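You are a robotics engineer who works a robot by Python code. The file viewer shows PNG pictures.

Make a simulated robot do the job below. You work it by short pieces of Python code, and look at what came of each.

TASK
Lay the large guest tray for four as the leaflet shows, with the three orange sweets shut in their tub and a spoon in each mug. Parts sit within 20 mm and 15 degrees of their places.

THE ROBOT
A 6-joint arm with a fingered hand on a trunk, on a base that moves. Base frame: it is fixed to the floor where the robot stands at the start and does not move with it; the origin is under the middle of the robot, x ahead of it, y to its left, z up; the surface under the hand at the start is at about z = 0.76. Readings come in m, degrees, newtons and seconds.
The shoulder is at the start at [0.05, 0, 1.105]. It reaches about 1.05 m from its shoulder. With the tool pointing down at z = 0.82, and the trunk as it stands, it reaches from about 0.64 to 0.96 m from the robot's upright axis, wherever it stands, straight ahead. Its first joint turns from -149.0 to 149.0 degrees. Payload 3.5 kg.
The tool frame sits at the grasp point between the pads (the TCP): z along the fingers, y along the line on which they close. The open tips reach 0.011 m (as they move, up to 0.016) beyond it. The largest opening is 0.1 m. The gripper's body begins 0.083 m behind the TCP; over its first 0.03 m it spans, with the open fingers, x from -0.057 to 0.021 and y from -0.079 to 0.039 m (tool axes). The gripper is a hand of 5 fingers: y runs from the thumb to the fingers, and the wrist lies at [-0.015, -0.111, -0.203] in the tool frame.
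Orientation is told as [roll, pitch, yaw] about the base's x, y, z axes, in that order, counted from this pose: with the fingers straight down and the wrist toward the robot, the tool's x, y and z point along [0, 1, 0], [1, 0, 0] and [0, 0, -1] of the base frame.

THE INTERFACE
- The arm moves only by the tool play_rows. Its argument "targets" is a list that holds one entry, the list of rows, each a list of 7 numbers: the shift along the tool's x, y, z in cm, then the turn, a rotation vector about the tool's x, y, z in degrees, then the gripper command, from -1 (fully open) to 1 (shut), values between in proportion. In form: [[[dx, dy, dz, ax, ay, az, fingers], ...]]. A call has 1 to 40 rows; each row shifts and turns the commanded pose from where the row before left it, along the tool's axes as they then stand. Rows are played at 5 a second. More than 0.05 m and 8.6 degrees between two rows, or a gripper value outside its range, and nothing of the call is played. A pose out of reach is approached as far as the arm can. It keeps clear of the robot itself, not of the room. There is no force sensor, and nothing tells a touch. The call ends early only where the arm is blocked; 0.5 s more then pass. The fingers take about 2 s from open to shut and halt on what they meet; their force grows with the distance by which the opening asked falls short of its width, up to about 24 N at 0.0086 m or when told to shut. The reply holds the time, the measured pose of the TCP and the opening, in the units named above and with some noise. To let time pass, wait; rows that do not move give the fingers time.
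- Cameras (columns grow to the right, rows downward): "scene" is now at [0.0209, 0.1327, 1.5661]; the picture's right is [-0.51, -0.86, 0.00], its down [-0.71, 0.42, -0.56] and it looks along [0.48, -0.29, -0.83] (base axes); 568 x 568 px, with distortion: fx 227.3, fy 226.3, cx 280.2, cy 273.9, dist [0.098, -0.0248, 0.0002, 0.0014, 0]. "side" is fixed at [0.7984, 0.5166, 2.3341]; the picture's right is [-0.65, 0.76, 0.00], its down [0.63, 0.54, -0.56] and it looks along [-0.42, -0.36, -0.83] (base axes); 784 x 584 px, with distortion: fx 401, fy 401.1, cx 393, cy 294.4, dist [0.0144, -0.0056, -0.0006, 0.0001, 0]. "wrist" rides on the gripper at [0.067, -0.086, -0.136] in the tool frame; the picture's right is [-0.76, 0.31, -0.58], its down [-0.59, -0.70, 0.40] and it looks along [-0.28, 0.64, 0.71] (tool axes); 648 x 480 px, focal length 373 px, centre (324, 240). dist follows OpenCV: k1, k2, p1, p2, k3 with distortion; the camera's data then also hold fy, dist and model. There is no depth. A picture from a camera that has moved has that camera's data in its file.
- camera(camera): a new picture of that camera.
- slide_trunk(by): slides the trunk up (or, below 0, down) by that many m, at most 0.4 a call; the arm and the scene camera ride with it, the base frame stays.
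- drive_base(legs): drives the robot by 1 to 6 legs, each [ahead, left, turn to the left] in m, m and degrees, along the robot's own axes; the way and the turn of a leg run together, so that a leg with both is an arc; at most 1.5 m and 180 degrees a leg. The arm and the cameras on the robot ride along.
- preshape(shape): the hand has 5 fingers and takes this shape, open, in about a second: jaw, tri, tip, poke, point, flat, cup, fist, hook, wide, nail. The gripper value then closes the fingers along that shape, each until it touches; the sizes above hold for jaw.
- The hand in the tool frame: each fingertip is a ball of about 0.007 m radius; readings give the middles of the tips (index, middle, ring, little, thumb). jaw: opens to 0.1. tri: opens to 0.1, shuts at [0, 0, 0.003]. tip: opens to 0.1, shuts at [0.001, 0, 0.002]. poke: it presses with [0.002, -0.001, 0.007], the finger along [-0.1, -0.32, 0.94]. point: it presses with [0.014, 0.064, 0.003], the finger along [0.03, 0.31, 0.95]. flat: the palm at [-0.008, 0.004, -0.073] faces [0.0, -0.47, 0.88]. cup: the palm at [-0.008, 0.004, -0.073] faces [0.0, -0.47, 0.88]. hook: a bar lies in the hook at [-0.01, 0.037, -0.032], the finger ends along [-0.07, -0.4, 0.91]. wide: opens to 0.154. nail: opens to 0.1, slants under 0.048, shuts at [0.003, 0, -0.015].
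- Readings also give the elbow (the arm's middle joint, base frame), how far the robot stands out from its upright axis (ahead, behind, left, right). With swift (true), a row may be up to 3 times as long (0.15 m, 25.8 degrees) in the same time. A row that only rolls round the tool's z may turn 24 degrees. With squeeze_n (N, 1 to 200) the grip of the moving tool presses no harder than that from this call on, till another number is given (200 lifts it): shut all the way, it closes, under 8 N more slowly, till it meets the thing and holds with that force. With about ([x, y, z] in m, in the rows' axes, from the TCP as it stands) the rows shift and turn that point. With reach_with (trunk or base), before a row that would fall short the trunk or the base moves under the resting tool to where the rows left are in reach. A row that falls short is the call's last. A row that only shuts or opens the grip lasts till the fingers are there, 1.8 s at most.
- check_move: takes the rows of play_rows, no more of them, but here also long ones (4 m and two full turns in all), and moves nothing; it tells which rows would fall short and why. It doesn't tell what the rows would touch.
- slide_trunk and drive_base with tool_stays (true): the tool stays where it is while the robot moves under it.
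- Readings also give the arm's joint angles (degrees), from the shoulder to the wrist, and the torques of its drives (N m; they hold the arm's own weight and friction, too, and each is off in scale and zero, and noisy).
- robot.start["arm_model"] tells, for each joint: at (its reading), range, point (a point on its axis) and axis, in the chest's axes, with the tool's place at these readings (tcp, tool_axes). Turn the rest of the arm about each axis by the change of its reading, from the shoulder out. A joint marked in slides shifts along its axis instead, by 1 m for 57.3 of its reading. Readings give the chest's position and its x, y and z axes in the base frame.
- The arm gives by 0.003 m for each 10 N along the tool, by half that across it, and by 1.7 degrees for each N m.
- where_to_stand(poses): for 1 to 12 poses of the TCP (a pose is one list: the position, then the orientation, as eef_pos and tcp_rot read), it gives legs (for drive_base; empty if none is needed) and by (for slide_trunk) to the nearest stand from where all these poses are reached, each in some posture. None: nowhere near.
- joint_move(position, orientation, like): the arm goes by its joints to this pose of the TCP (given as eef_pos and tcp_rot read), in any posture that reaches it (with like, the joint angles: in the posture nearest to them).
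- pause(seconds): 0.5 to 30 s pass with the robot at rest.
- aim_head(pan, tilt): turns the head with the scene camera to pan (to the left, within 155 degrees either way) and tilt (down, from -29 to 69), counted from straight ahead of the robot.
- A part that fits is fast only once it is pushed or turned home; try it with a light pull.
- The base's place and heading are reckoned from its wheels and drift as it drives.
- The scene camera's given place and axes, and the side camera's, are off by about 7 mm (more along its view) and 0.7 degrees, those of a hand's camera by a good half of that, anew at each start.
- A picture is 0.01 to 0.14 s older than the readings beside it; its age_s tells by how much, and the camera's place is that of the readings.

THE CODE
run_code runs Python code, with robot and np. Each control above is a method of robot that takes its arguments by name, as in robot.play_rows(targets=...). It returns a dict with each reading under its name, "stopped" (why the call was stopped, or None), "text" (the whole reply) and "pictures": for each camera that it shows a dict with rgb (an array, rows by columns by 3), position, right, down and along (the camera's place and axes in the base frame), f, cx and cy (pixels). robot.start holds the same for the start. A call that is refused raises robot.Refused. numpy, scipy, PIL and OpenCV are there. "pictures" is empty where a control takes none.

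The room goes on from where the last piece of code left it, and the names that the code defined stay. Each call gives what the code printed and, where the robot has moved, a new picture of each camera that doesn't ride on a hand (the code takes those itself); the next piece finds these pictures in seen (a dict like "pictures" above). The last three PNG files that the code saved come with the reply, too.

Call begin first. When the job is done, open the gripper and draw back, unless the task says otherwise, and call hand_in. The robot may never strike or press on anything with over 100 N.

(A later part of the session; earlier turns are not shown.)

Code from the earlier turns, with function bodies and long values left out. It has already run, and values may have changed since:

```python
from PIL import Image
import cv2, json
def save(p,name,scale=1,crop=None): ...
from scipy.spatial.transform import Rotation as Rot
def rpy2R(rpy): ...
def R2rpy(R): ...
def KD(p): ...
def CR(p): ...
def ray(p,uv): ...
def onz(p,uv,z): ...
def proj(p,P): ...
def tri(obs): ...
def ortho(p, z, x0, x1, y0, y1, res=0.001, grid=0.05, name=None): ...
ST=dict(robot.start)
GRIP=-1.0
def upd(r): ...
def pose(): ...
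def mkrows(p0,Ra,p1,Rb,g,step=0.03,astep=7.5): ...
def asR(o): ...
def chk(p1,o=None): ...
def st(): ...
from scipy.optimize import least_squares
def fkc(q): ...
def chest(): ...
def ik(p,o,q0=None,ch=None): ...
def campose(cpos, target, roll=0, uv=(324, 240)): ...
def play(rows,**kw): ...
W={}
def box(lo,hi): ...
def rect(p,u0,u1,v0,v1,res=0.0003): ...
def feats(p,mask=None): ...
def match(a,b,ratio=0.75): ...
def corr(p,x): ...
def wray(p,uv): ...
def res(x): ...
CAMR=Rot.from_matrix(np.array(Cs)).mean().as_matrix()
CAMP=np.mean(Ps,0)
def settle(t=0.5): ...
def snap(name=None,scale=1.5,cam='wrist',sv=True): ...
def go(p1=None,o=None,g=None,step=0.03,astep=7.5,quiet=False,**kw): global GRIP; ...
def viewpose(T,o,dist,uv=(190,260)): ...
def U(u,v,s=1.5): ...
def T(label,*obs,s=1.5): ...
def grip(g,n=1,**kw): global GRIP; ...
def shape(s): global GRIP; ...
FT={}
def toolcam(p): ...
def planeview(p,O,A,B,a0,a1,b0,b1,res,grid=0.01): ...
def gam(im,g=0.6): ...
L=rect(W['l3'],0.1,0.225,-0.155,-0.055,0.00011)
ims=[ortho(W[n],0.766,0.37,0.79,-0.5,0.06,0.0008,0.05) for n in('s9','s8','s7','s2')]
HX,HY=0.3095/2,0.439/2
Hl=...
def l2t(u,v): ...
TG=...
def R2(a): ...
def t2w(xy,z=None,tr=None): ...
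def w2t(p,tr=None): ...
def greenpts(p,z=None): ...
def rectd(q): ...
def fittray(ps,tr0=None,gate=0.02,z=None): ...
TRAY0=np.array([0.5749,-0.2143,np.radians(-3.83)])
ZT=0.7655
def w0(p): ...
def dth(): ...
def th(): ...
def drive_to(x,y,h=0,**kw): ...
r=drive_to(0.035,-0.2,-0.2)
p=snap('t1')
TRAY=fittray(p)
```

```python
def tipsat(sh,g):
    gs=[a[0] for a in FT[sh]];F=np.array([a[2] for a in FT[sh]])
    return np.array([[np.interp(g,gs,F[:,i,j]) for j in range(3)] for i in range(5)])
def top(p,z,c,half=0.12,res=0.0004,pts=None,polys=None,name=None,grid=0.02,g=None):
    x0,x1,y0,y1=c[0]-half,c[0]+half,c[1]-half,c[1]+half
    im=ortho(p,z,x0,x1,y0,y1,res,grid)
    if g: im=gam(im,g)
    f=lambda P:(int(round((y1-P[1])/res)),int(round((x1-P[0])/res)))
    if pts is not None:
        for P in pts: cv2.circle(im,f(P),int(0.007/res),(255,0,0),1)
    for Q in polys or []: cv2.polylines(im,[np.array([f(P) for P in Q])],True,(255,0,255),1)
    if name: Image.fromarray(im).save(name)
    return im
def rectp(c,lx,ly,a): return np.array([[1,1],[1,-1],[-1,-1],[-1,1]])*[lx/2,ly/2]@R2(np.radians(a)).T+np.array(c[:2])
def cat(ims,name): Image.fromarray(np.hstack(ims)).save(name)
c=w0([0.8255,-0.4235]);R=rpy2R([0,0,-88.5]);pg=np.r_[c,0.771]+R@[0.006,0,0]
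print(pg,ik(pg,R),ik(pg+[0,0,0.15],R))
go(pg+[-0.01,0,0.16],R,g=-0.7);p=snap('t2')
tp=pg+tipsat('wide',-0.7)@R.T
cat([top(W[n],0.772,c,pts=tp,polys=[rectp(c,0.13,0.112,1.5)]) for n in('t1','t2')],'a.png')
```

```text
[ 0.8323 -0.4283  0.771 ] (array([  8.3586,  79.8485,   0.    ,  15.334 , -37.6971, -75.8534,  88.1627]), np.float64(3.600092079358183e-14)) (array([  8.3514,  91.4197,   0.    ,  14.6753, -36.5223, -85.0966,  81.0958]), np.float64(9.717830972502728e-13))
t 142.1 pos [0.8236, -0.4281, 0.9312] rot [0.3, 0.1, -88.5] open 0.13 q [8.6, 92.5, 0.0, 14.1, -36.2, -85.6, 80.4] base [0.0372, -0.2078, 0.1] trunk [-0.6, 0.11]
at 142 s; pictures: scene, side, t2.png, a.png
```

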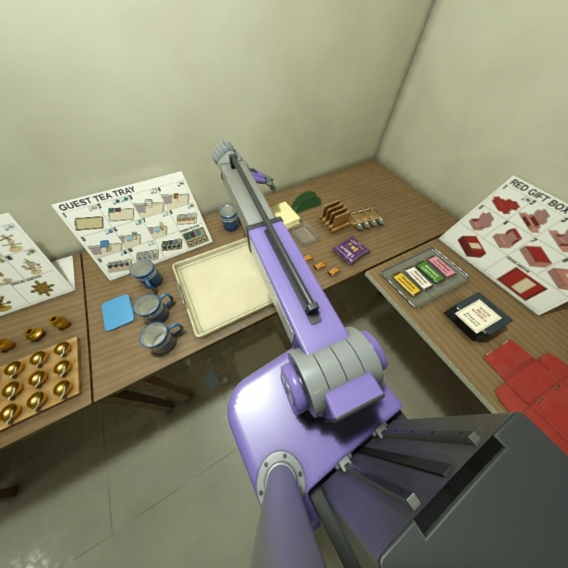

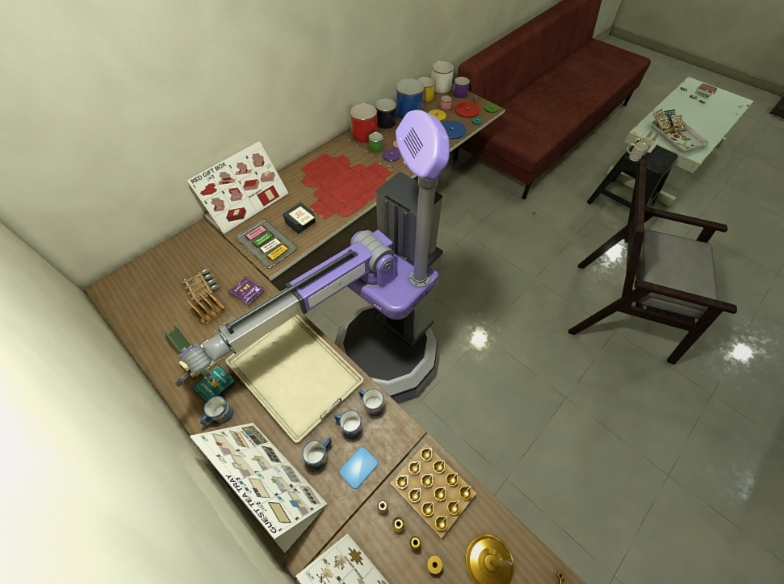

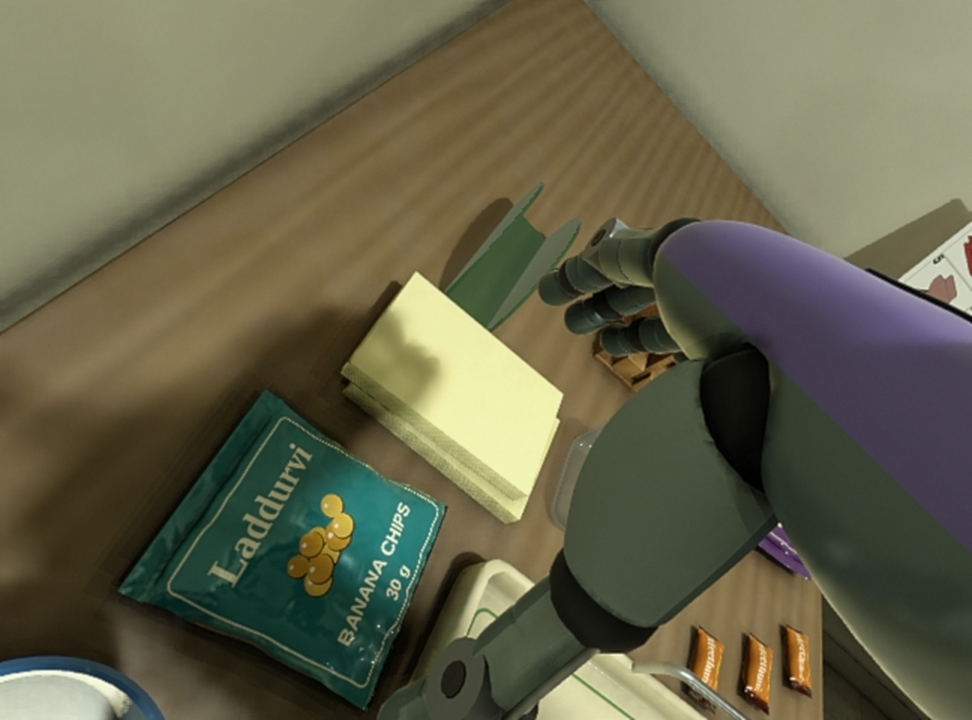

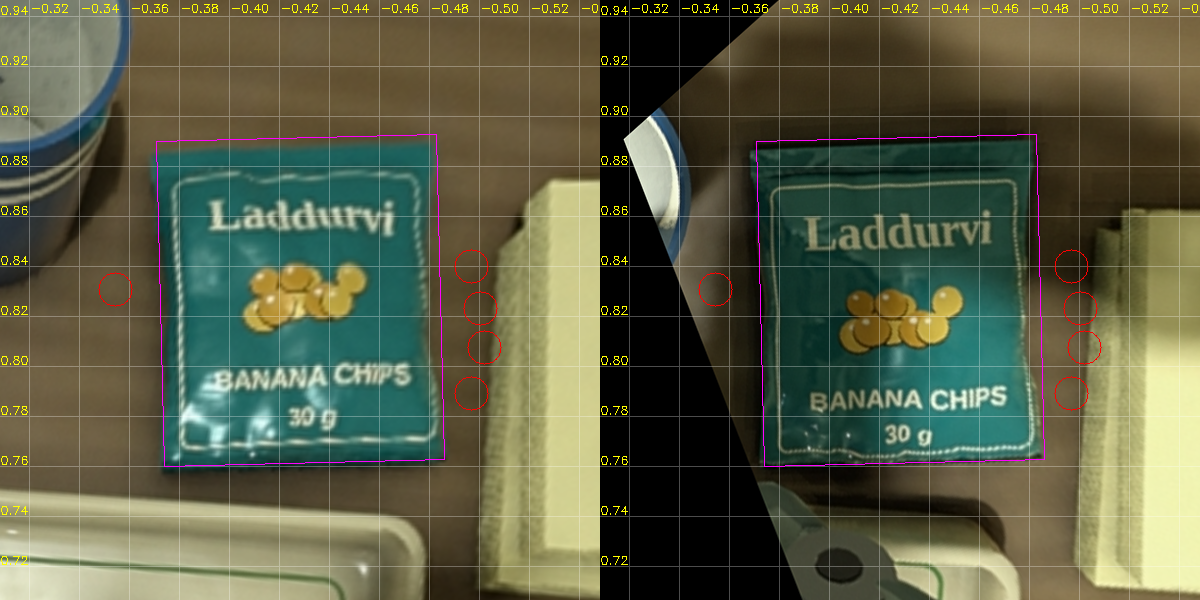

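```python
pg=np.array([0.831,-0.4245,0.771])
grip(-0.55)
go(pg+[0,0,0.035],R,step=0.02);p=snap('t3')
def mark(p,P,name,scale=1.5,col=(255,0,0),lines=None):
    im=cv2.resize(p['rgb'],None,fx=scale,fy=scale,interpolation=cv2.INTER_CUBIC)
    for X in (np.array(P).reshape(-1,3) if P is not None else []):
        uv=(proj(p,X)+0.5)*scale-0.5;d=(X-p['position'])@p['along'];cv2.circle(im,tuple(int(round(a)) for a in uv),int(0.007/d*p['f']*scale),col,1)
    for Q in lines or []:
        uv=(proj(p,Q)+0.5)*scale-0.5;cv2.polylines(im,[np.round(uv).astype(np.int32)],True,(255,0,255),1)
    if name: Image.fromarray(im).save(name)
    return im
def tipsw(pp=None,RR=None):
    p_,R_=pose();return (p_ if pp is None else pp)+np.array(ST['fingertips'])@(R_ if RR is None else RR).T
mark(p,np.vstack([tipsw(pg),tipsw()]),'t3.png');print(ST['fingertips'])
```

```text
t 146.8 pos [0.8299, -0.4245, 0.8078] rot [0.1, 0.1, -88.5] open 0.1186 q [8.2, 82.6, 0.0, 14.8, -37.1, -78.0, 86.6] base [0.0372, -0.2078, 0.1] trunk [-0.6, 0.11]
[[0.0058, 0.0653, -0.0056], [-0.0116, 0.0675, -0.0009], [-0.0268, 0.0681, -0.005], [-0.0434, 0.0623, -0.0264], [-0.0003, -0.0681, -0.0026]]
at 147 s; pictures: scene, side, t3.png
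```

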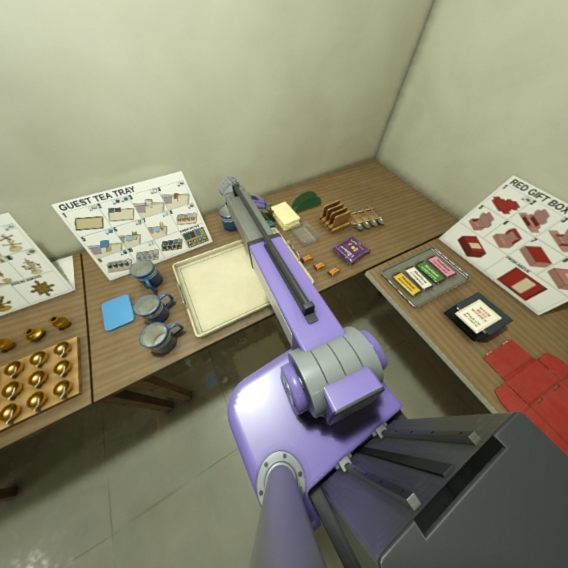

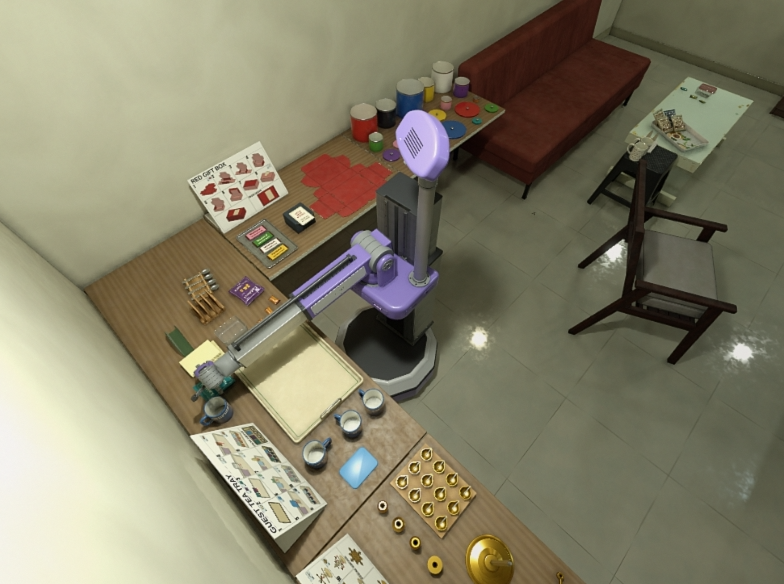

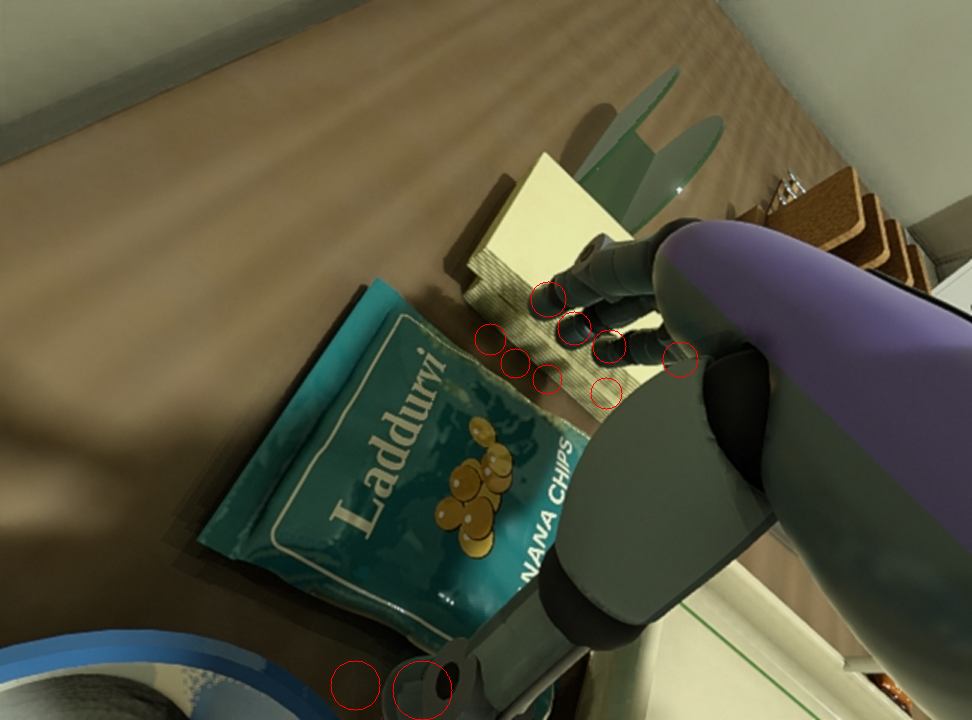

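```python
go(pg,R,step=0.01);print(ST['joint torques'])
r=grip(1,squeeze_n=8);r=grip(1);st();print(ST['fingertips'],ST['joint torques']);p=snap('t4')
go(pg+[0,0,0.04],R,step=0.01);print(ST['fingertips'],ST['joint torques']);p=snap('t5')
```

```text
t 148.6 pos [0.8309, -0.4252, 0.7707] rot [-0.2, -0.3, -88.5] open 0.1186 q [8.1, 79.8, 0.0, 15.3, -38.0, -76.1, 88.3] base [0.0372, -0.2078, 0.1] trunk [-0.6, 0.11]
[-0.19, 18.99, 0.62, -6.51, -1.04, 0.03, -0.1]
t 151.6 pos [0.8313, -0.4247, 0.7698] rot [-0.2, -0.4, -88.4] open 0.1097 q [8.1, 79.9, 0.0, 15.2, -38.0, -76.1, 88.3] base [0.0372, -0.2078, 0.1] trunk [-0.6, 0.11]
[[0.0052, 0.0586, -0.0018], [-0.0108, 0.0605, 0.002], [-0.0277, 0.0599, -0.001], [-0.0426, 0.053, -0.0204], [0.0004, -0.0628, 0.0001]] [-0.67, 17.38, -0.17, -6.62, -0.64, -0.07, -0.16]
t 153.5 pos [0.8302, -0.4262, 0.8099] rot [-0.1, 0.1, -88.5] open 0.1105 q [8.3, 83.0, 0.0, 14.8, -37.1, -78.3, 86.2] base [0.0372, -0.2078, 0.1] trunk [-0.6, 0.11]
[[0.0053, 0.0567, -0.0023], [-0.0108, 0.0605, 0.002], [-0.0277, 0.0599, -0.001], [-0.0426, 0.053, -0.0204], [0.0004, -0.0628, 0.0001]] [-0.67, 19.08, 0.26, -5.27, -1.14, 0.02, -0.04]
at 154 s; pictures: scene, side, t4.png, t5.png
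```

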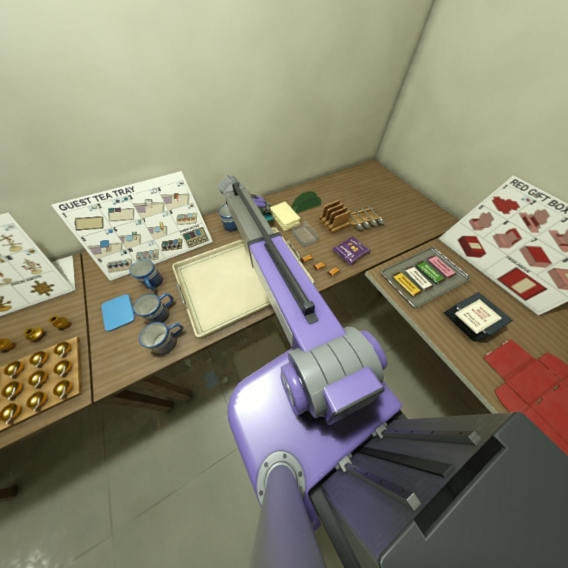

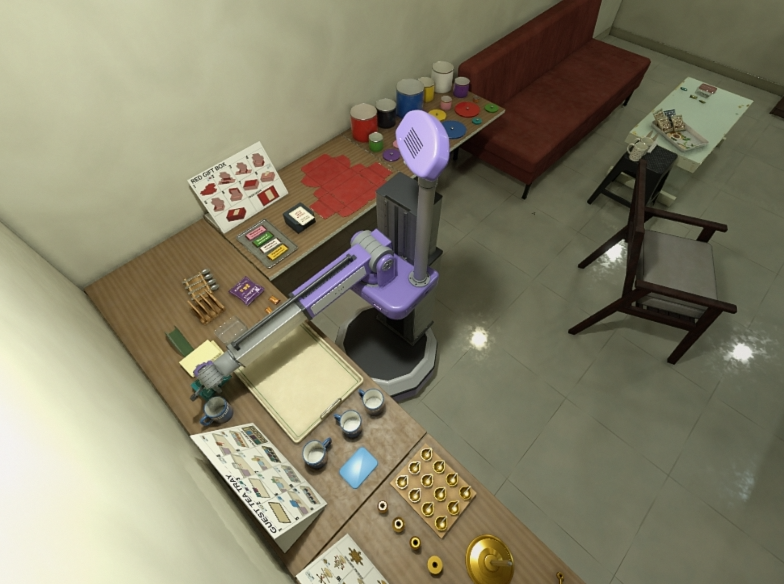

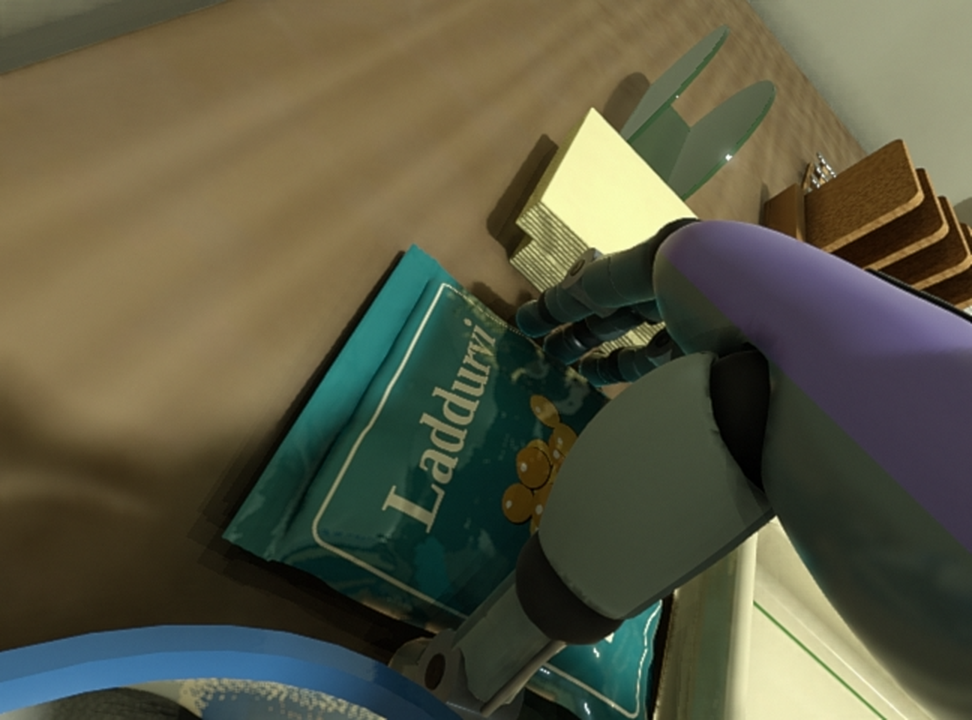

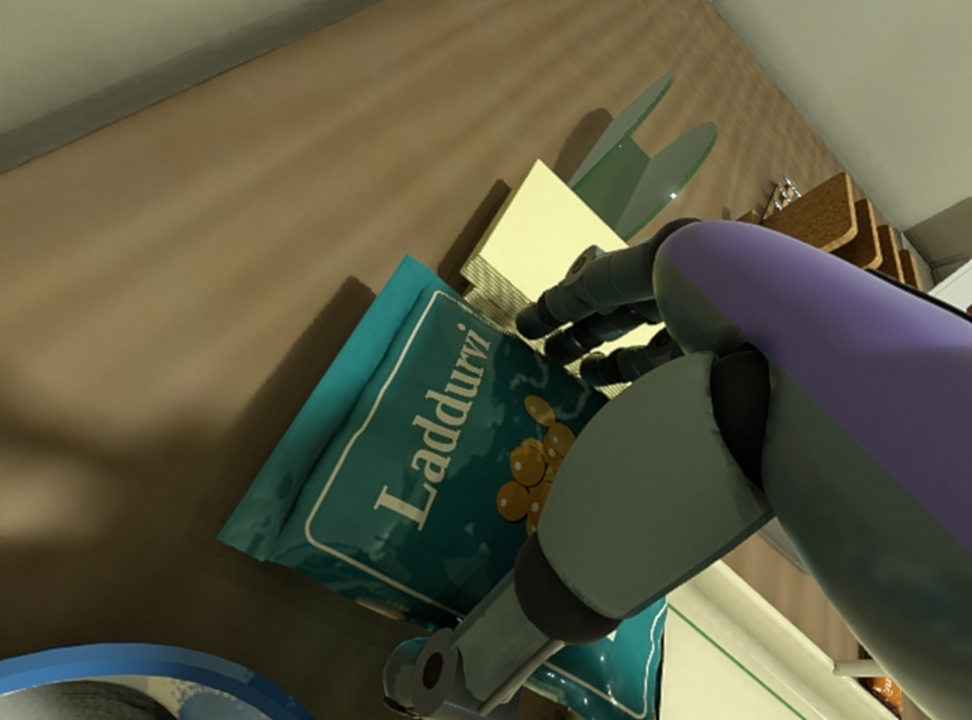

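```python
go(pg+[0,0,0.06],R,step=0.01);snap('t6',sv=False)
go([0.68,-0.37,0.835],R,step=0.02);snap('t7',sv=False)
cat([W[n]['rgb'] for n in('t6','t7')],'a.png')
```

```text
t 155.0 pos [0.8317, -0.423, 0.8321] rot [-0.1, 0.1, -88.5] open 0.1105 q [8.1, 84.6, 0.0, 14.7, -37.0, -79.8, 85.3] base [0.0372, -0.2078, 0.1] trunk [-0.6, 0.11]
t 157.8 pos [0.6809, -0.3707, 0.835] rot [-0.1, 0.1, -88.5] open 0.1105 q [5.1, 83.4, 0.0, 5.8, -37.2, -80.6, 88.5] base [0.0372, -0.2078, 0.1] trunk [-0.6, 0.11]
at 158 s; pictures: scene, side, a.png
```

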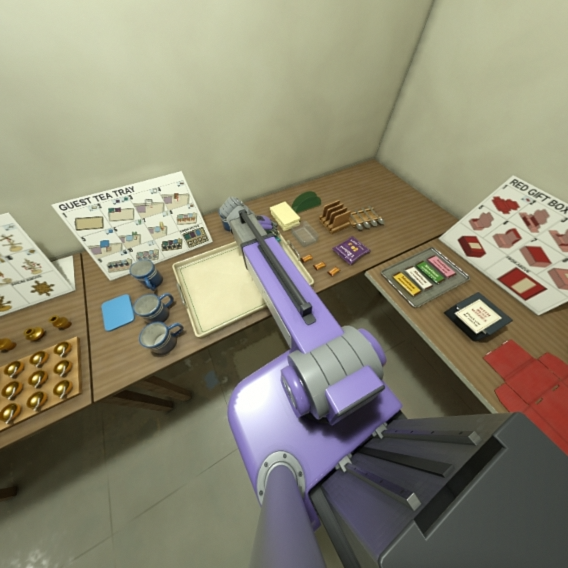

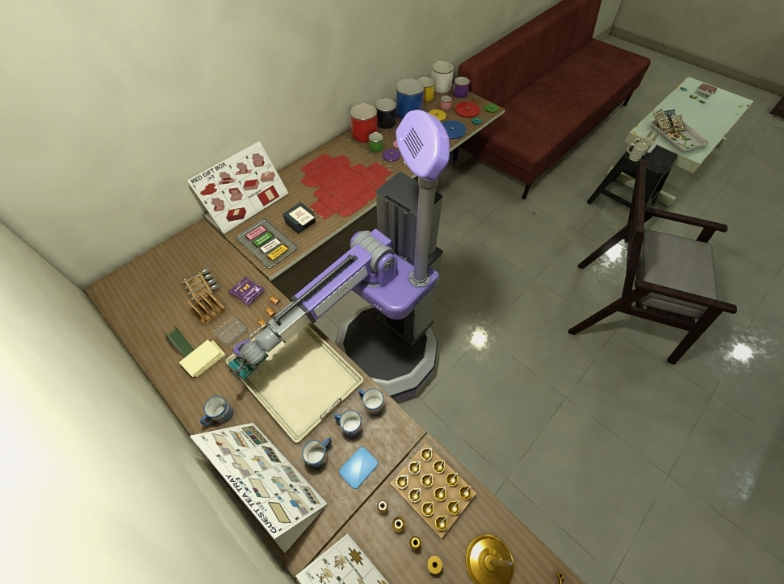

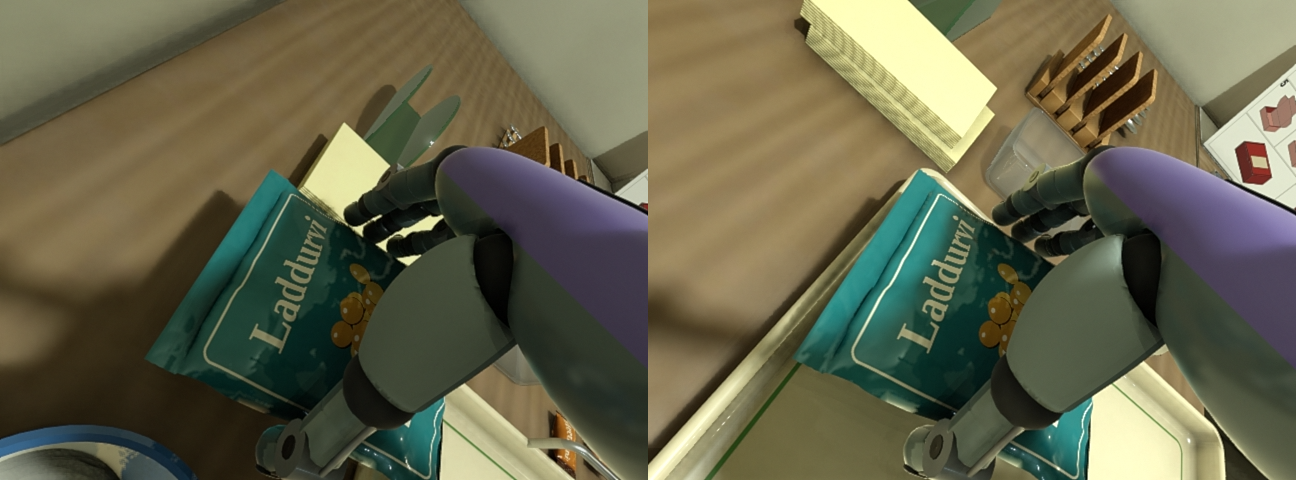

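```python
def intool(p,uv,zt):
    q=toolcam(p);return onz(q,uv,zt)
for zt in (-0.002,0.002,0.006):
    a=intool(W['t7'],[(273,170),(148,361)],zt);print(a,np.linalg.norm(a[0]-a[1]),np.degrees(np.arctan2(*(a[0]-a[1])[:2])))
a=intool(W['t4'],[U(414,244),U(222,536)],-0.002);print(a,np.linalg.norm(a[0]-a[1]),np.degrees(np.arctan2(*(a[0]-a[1])[:2])))
Rp=rpy2R([0,0,-90+th()])
pp=t2w([0.0814+0.006,0.156],0.777)
go(pp+[0,0,0.045],Rp,step=0.025);p=snap('t8');TRAY=fittray(p)
def trayl(z=None): return [np.array([t2w(q,ZT) for q in [[HX,HY],[HX,-HY],[-HX,-HY],[-HX,HY]]])]
mark(p,tipsw(pp),'t8.png');
```

```text
[[ 0.0562  0.0438 -0.002 ]
 [ 0.0556 -0.0601 -0.002 ]] 0.10385224034942285 0.3614422626953738
[[ 0.0558  0.0478  0.002 ]
 [ 0.0552 -0.0592  0.002 ]] 0.10693979131055016 0.36144226269537805
[[ 0.0555  0.0518  0.006 ]
 [ 0.0548 -0.0582  0.006 ]] 0.11002734227167749 0.36144226269537477
[[ 0.0571  0.0493 -0.002 ]
 [ 0.0563 -0.0591 -0.002 ]] 0.10836460021664375 0.4426108232089832
t 161.7 pos [0.6739, -0.07, 0.823] rot [0.2, 0.0, -93.9] open 0.1105 q [-23.5, 83.0, 0.0, 8.8, -33.0, -99.9, 116.3] base [0.0372, -0.2078, 0.1] trunk [-0.6, 0.11]
tray [ 0.5777 -0.2194] -3.87 n back/front/left/right 1416 92 95 0 rms 0.76
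at 162 s; pictures: scene, side, t8.png
```

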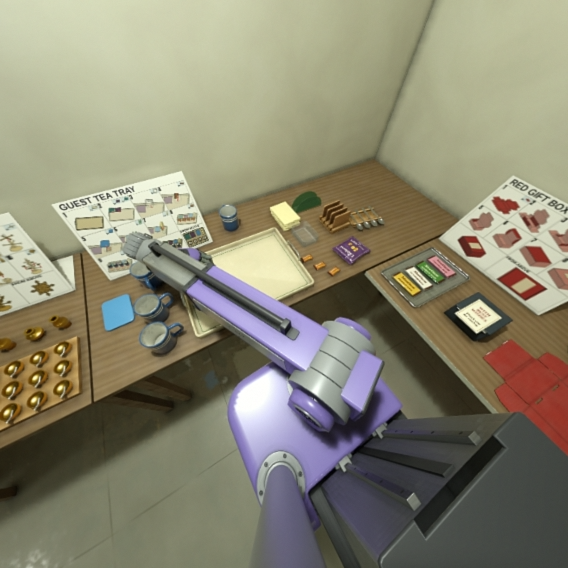

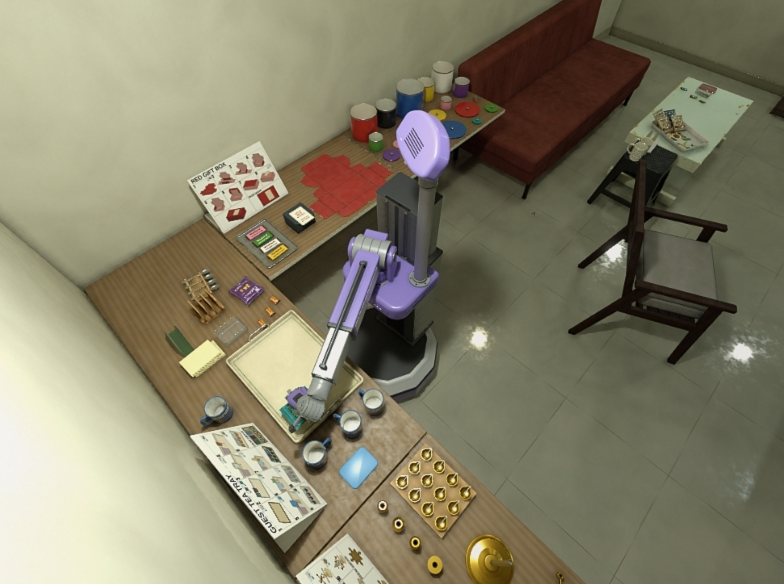

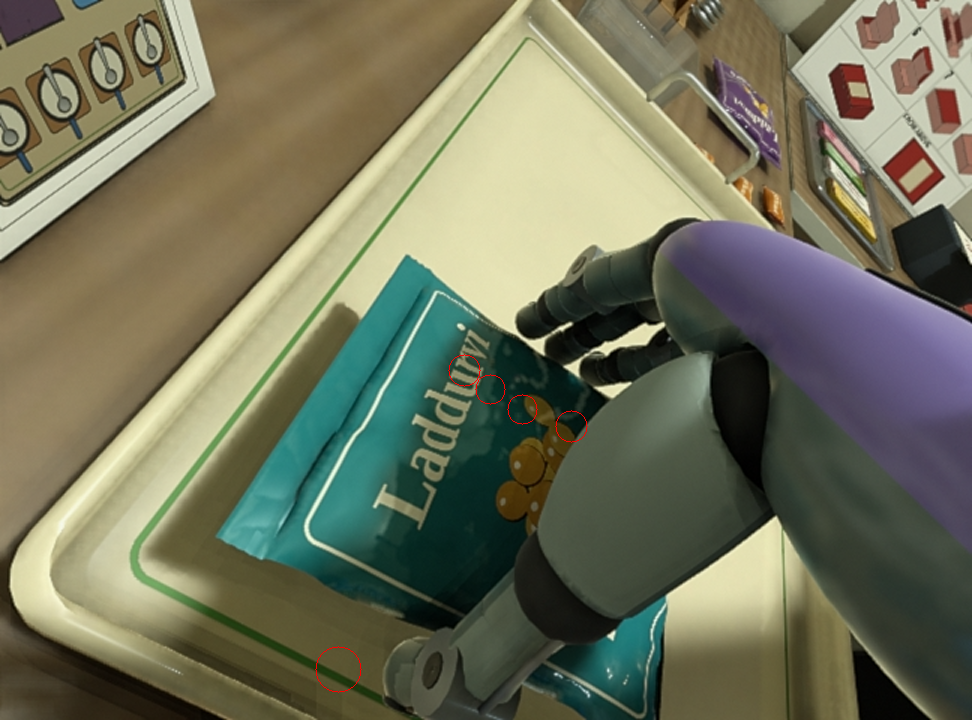

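```python
pp=t2w([0.0895,0.157],0.7785)
go(pp+[0,0,0.012],Rp,step=0.01);go(pp,Rp,step=0.005);print(ST['joint torques']);snap('t9',sv=False)
grip(-0.52);st();print(ST['fingertips']);snap('t10',sv=False)
go(pp+[0,0,0.05],Rp,step=0.01)
go(t2w([0.04,0.12],0.96),[0,10,-50]);p=snap('t11');TRAY=fittray(p)
cat([W[n]['rgb'] for n in('t9','t10')],'a.png')
SZ=dict(teal=(0.1275,0.111),purple=(0.1275,0.111),tub=(0.126,0.0915),holder=(0.152,0.046),c1=(0.092,0.092),c2=(0.092,0.092),c3=(0.092,0.092),c4=(0.092,0.092))
def tview(p,z,c=(0,0),hx=0.19,hy=0.26,res=0.0005,name=None,keys=None,g=None,extra=None):
    O=t2w(c,z);A=np.r_[R2(TRAY[2])@[0,-1],0];B=np.r_[R2(TRAY[2])@[-1,0],0]
    im=planeview(p,O,A,B,-hy,hy,-hx,hx,res,grid=0)
    if g: im=gam(im,g)
    f=lambda q:(int(round((c[1]+hy-q[1])/res)),int(round((c[0]+hx-q[0])/res)))
    for k in (keys or SZ):
        cv2.polylines(im,[np.array([f(q) for q in rectp(TG[k],*SZ[k],0)])],True,(255,0,255),1)
    for Q in extra or []: cv2.polylines(im,[np.array([f(q) for q in Q])],True,(255,0,0),1)
    if name: Image.fromarray(im).save(name)
    return im
tview(p,0.778,name='b.png');
```

```text
t 163.4 pos [0.6759, -0.0668, 0.7892] rot [0.2, 0.0, -93.9] open 0.1105 q [-23.5, 80.0, 0.0, 9.4, -32.8, -97.4, 117.9] base [0.0372, -0.2078, 0.1] trunk [-0.6, 0.11]
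t 165.0 pos [0.6791, -0.0692, 0.7788] rot [0.2, 0.0, -93.9] open 0.1093 q [-23.3, 79.1, 0.0, 9.5, -32.8, -96.5, 118.2] base [0.0372, -0.2078, 0.1] trunk [-0.6, 0.11]
[-0.36, 16.27, 0.1, -7.95, -0.83, -0.31, -0.04]
t 166.7 pos [0.6791, -0.0692, 0.7788] rot [0.2, 0.0, -93.9] open 0.1137 q [-23.3, 79.1, 0.0, 9.6, -32.8, -96.5, 118.2] base [0.0372, -0.2078, 0.1] trunk [-0.6, 0.11]
[[0.007, 0.0591, -0.0036], [-0.0108, 0.0642, 0.0006], [-0.0267, 0.0631, -0.0043], [-0.0437, 0.0576, -0.0227], [0.0006, -0.0655, -0.0004]]
t 168.6 pos [0.6774, -0.0688, 0.8285] rot [-0.3, 0.1, -93.7] open 0.116 q [-23.3, 83.5, 0.0, 9.1, -32.8, -100.4, 115.6] base [0.0372, -0.2078, 0.1] trunk [-0.6, 0.11]
t 170.8 pos [0.6254, -0.1011, 0.9586] rot [-0.1, 9.9, -50.2] open 0.116 q [-17.9, 98.2, 0.0, 1.6, -25.0, -87.6, 66.5] base [0.0372, -0.2078, 0.1] trunk [-0.6, 0.11]
tray [ 0.5763 -0.2199] -4.25 n back/front/left/right 399 321 957 6 rms 0.87
at 171 s; pictures: scene, side, t11.png, a.png, b.png
```

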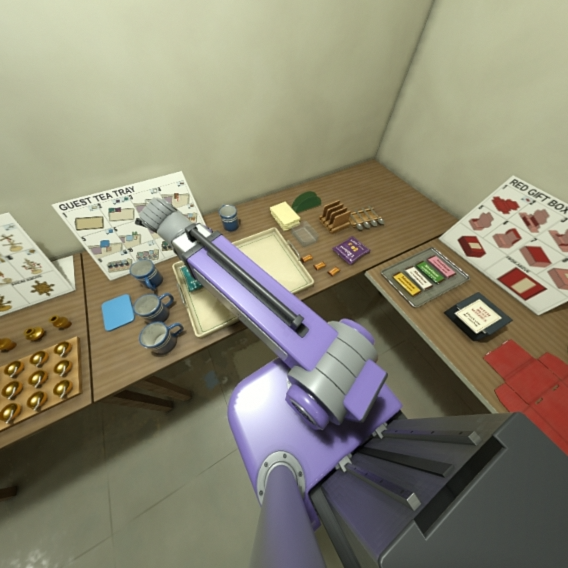

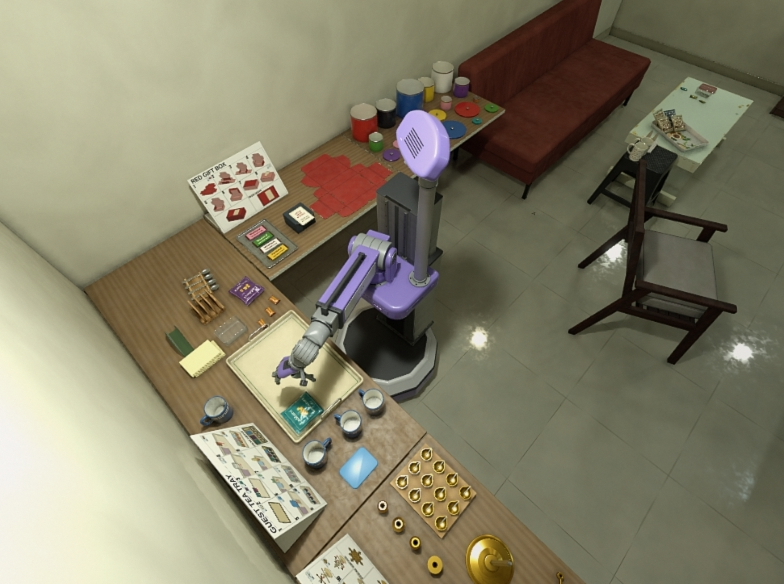

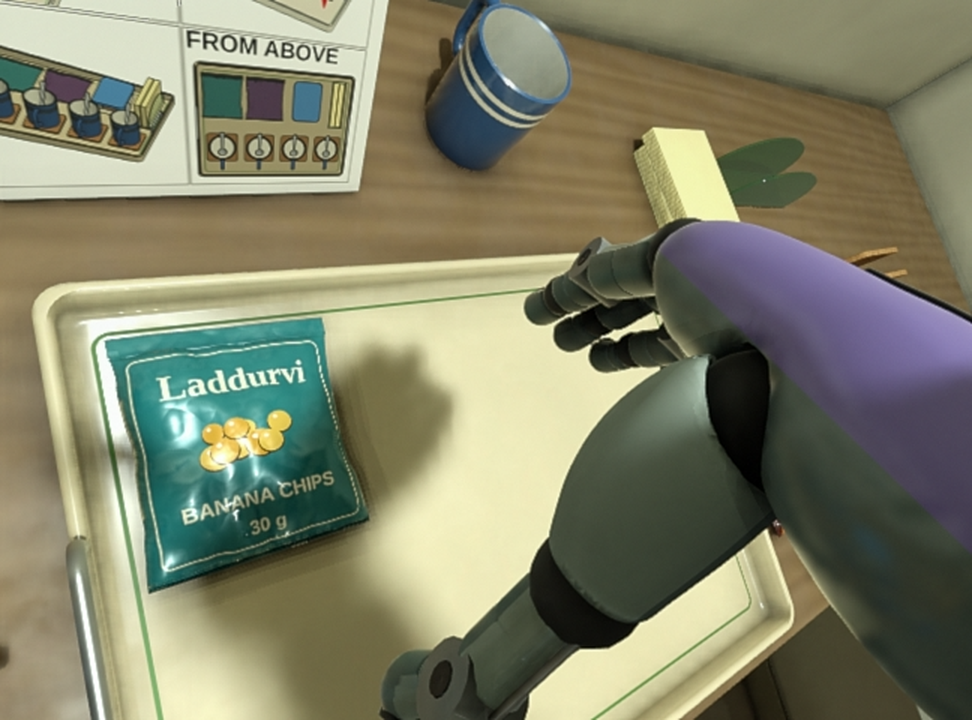

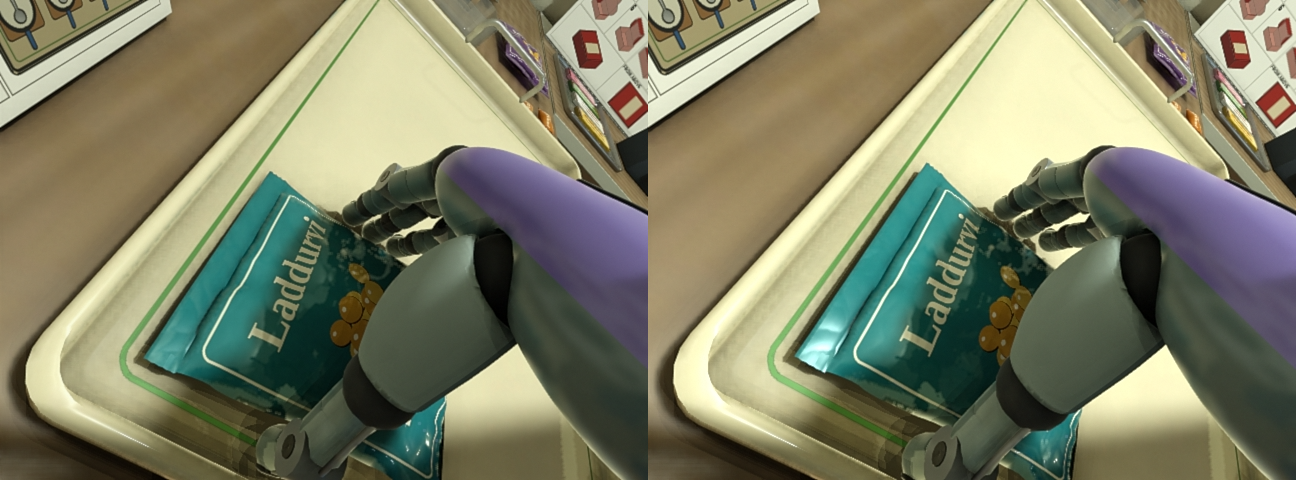

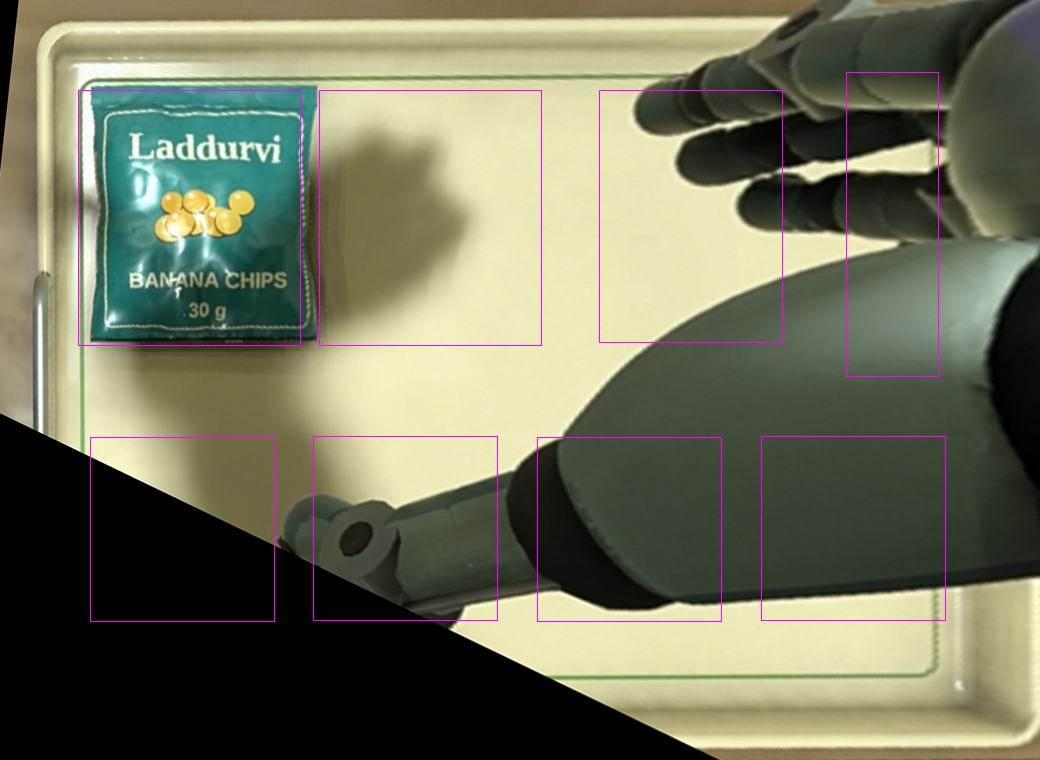

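```python
CMD=None
def cmdpose():
    global CMD
    p,R=pose()
    if CMD is None or np.linalg.norm(CMD[0]-p)>0.005 or Rot.from_matrix(CMD[1].T@R).magnitude()>0.025: CMD=(p,R)
    return CMD
def go(p1=None,o=None,g=None,step=0.03,astep=7.5,quiet=False,fb=0.3,**kw):
    global GRIP,CMD
    if g is not None: GRIP=float(g)
    p0,Ra=cmdpose(); Rb=Ra if o is None else asR(o); p1=p0 if p1 is None else np.array(p1,float)
    r=play(mkrows(p0,Ra,p1,Rb,GRIP,step,astep),**kw)
    settle()
    p,R=pose(); e=np.linalg.norm(p-p1); ea=np.degrees(Rot.from_matrix(R.T@Rb).magnitude())
    CMD=(p1+fb*(p-p1),Rb@Rot.from_rotvec(fb*Rot.from_matrix(Rb.T@R).as_rotvec()).as_matrix())
    if r.get('stopped') or 'short' in r['text']: CMD=None;print(r['text'][:300])
    if not quiet or e>0.003 or ea>1.2: print('t',ST['time'],'pos',p,'err',((p-p1)*1000).round(1),round(ea,1),'rot',ST['tcp_rot'],'open',ST['opening'],'q',ST['joint angles'])
    return r
def drive_to(x,y,h=0,**kw):
    global CMD
    bx,by,bh=ST['robot x, y, heading'];d=R2(-np.radians(bh))@np.array([x-bx,y-by])
    r=upd(robot.drive_base(legs=[[float(d[0]),float(d[1]),float(h-bh)]],**kw));settle();CMD=None;st();return r
def pathok(p1,o,n=6,p0=None,o0=None):
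    pa,Ra=pose()
    if p0 is not None: pa=np.array(p0);Ra=asR(o0)
    Rb=asR(o);rv=Rot.from_matrix(Ra.T@Rb).as_rotvec();q=None if p0 is None else ik(pa,Ra)[0];out=[]
    for s_ in np.linspace(0,1,n+1)[1:]:
        q,e=ik(pa+(np.array(p1)-pa)*s_,Ra@Rot.from_rotvec(rv*s_).as_matrix(),q);out.append(round(float(e),2))
    return out,q.round(0)
TRAY=np.array([0.5765,-0.2195,np.radians(-4.0)])
c=w0([0.449,-0.689]);R=rpy2R([0,0,5]);pg=np.r_[c,0.771]+R@[0.008,0,0]
print(pathok([0.63,-0.5,0.98],[0,5,-25]),pathok(pg+[0,0,0.17],R,p0=[0.63,-0.5,0.98],o0=[0,5,-25]),ik(pg,R))
go([0.66,-0.3,0.98],[0,5,-35]);go([0.63,-0.5,0.98],[0,5,-25]);p=snap('p0',sv=False);fittray(p)
go(pg+[0,-0.02,0.17],R,g=-0.65);p=snap('p1')
tp=pg+tipsat('wide',-0.65)@R.T
cat([top(W[n],0.773,c,pts=tp,polys=[rectp(c,0.111,0.1275,5)],g=0.7) for n in('p1',)],'a.png')
```

```text
([0.0, 0.29, 0.41, 0.0, 0.0, 0.0], array([ 30.,  99.,   0.,   3.,   3., -68.,  -6.])) ([0.0, 0.0, 0.0, 0.0, 0.0, 0.0], array([ 63.,  94.,   0.,   5.,  35., -80., -70.])) (array([ 63.1309,  76.8978,   0.    ,   5.5773,  37.5665, -66.5784, -80.5422]), np.float64(2.2842480741717885e-13))
t 173.3 pos [ 0.6589 -0.3012  0.9802] err [-1.1 -1.2  0.2] 0.1 rot [0.1, 5.0, -35.0] open 0.116 q [6.2, 100.0, 0.0, 1.0, -15.4, -71.8, 30.0]
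t 176.2 pos [ 0.6308 -0.5008  0.9807] err [ 0.8 -0.8  0.7] 0.5 rot [0.3, 5.2, -25.3] open 0.116 q [30.4, 99.6, 0.0, 3.2, 3.2, -67.9, -5.6]
tray [ 0.5756 -0.2173] -3.95 n back/front/left/right 481 0 0 448 rms 0.77
t 179.2 pos [ 0.4472 -0.7068  0.9427] err [-1.3 -0.9  1.7] 0.1 rot [0.0, -0.1, 5.0] open 0.1265 q [64.1, 94.0, 0.0, 5.8, 34.8, -80.9, -70.9]
at 179 s; pictures: scene, side, p1.png, a.png
```

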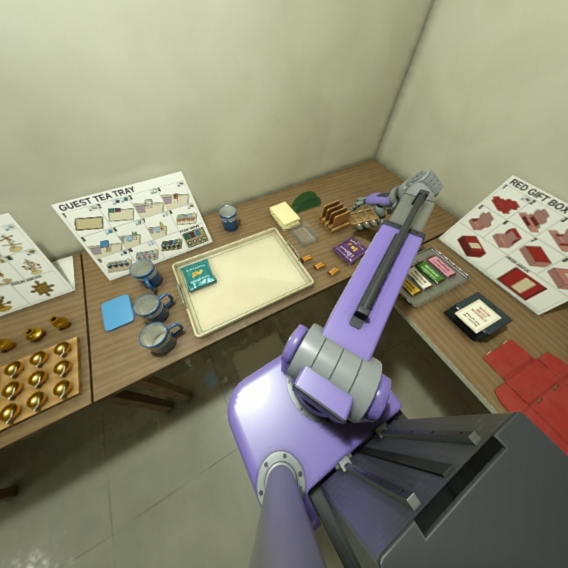

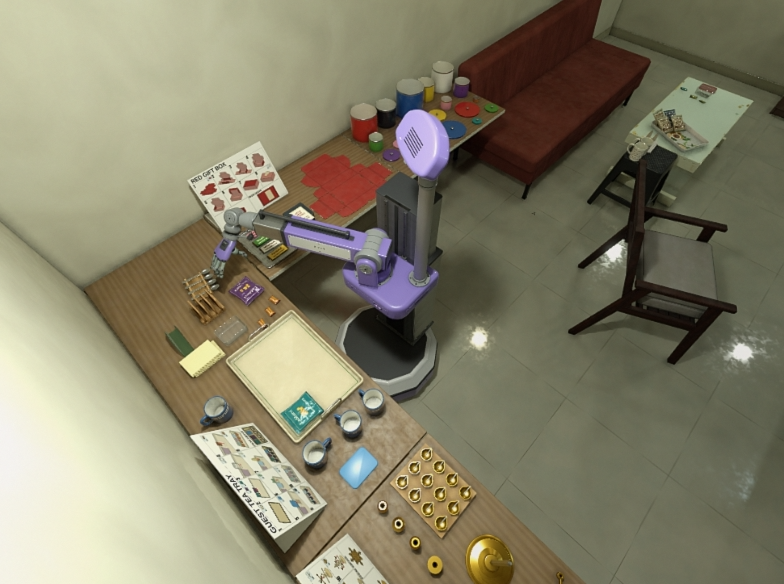

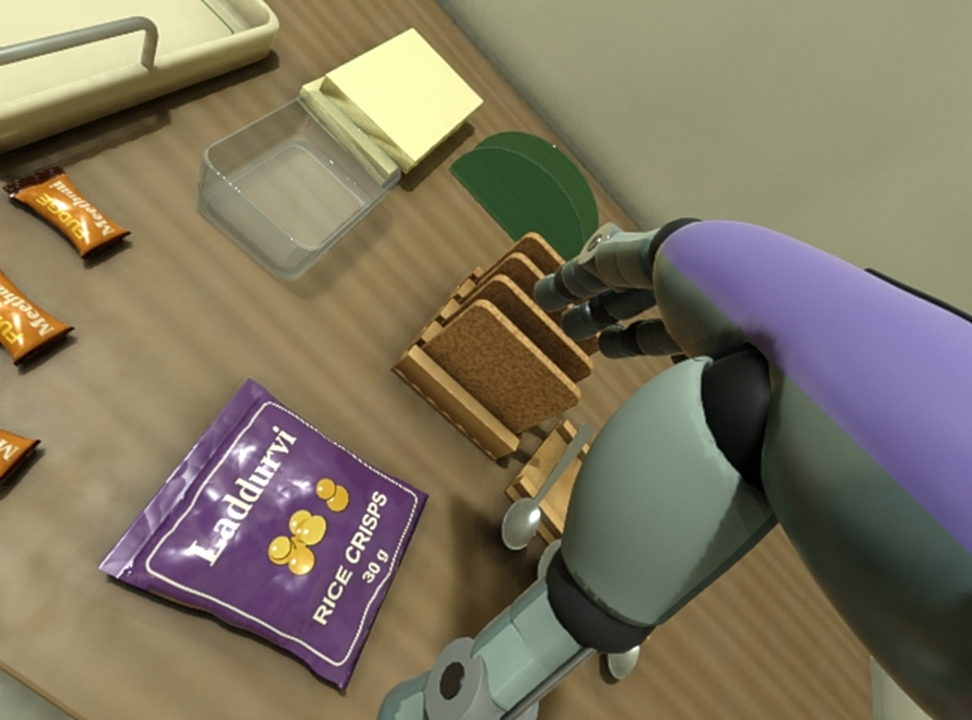

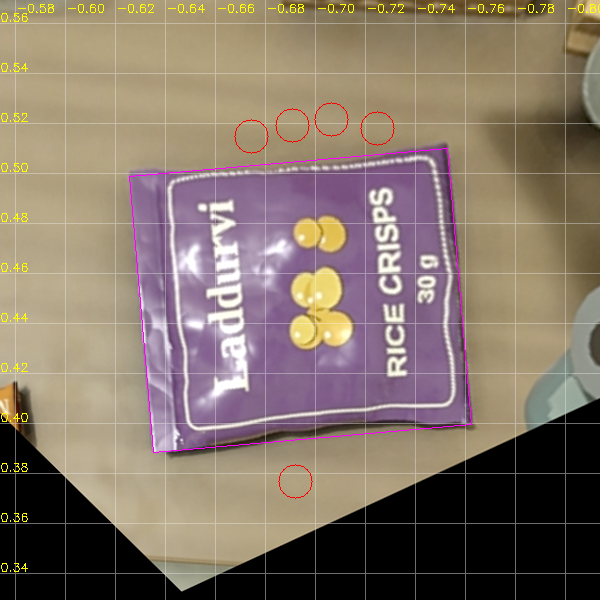

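```python
pg=pg+[0.001,0,0]
go(pg+[0,0,0.03],R,step=0.025);go(pg,R,step=0.01)
grip(1,squeeze_n=8);grip(1);st();print(ST['fingertips']);snap('p2',sv=False)
go(pg+[0,0,0.04],R,step=0.01);snap('p3',sv=False)
cat([W[n]['rgb'] for n in('p2','p3')],'a.png')
```

```text
t 181.4 pos [ 0.4494 -0.6861  0.8025] err [-0.1 -0.2  1.5] 0.1 rot [0.0, -0.1, 5.0] open 0.1265 q [63.0, 79.9, 0.0, 5.2, 36.9, -68.8, -78.5]
t 183.2 pos [ 0.4478 -0.6857  0.7707] err [-1.7  0.2 -0.3] 0.1 rot [0.0, -0.1, 5.0] open 0.1265 q [63.1, 76.9, 0.0, 5.6, 37.6, -66.4, -80.5]
t 185.9 pos [0.4484, -0.6854, 0.7721] rot [0.0, -0.2, 5.0] open 0.1073 q [63.1, 77.0, 0.0, 5.6, 37.7, -66.4, -80.6] base [0.0372, -0.2078, 0.1] trunk [-0.6, 0.11]
[[0.0067, 0.0601, -0.0019], [-0.0107, 0.0605, 0.0027], [-0.0273, 0.0611, -0.0014], [-0.0426, 0.0506, -0.0187], [0.0001, -0.063, 0.0004]]
t 187.8 pos [ 0.4516 -0.6871  0.8112] err [ 2.1 -1.2  0.2] 0.1 rot [0.0, -0.1, 5.0] open 0.1074 q [63.0, 80.9, 0.0, 5.3, 36.7, -69.6, -77.9]
at 188 s; pictures: scene, side, a.png
```

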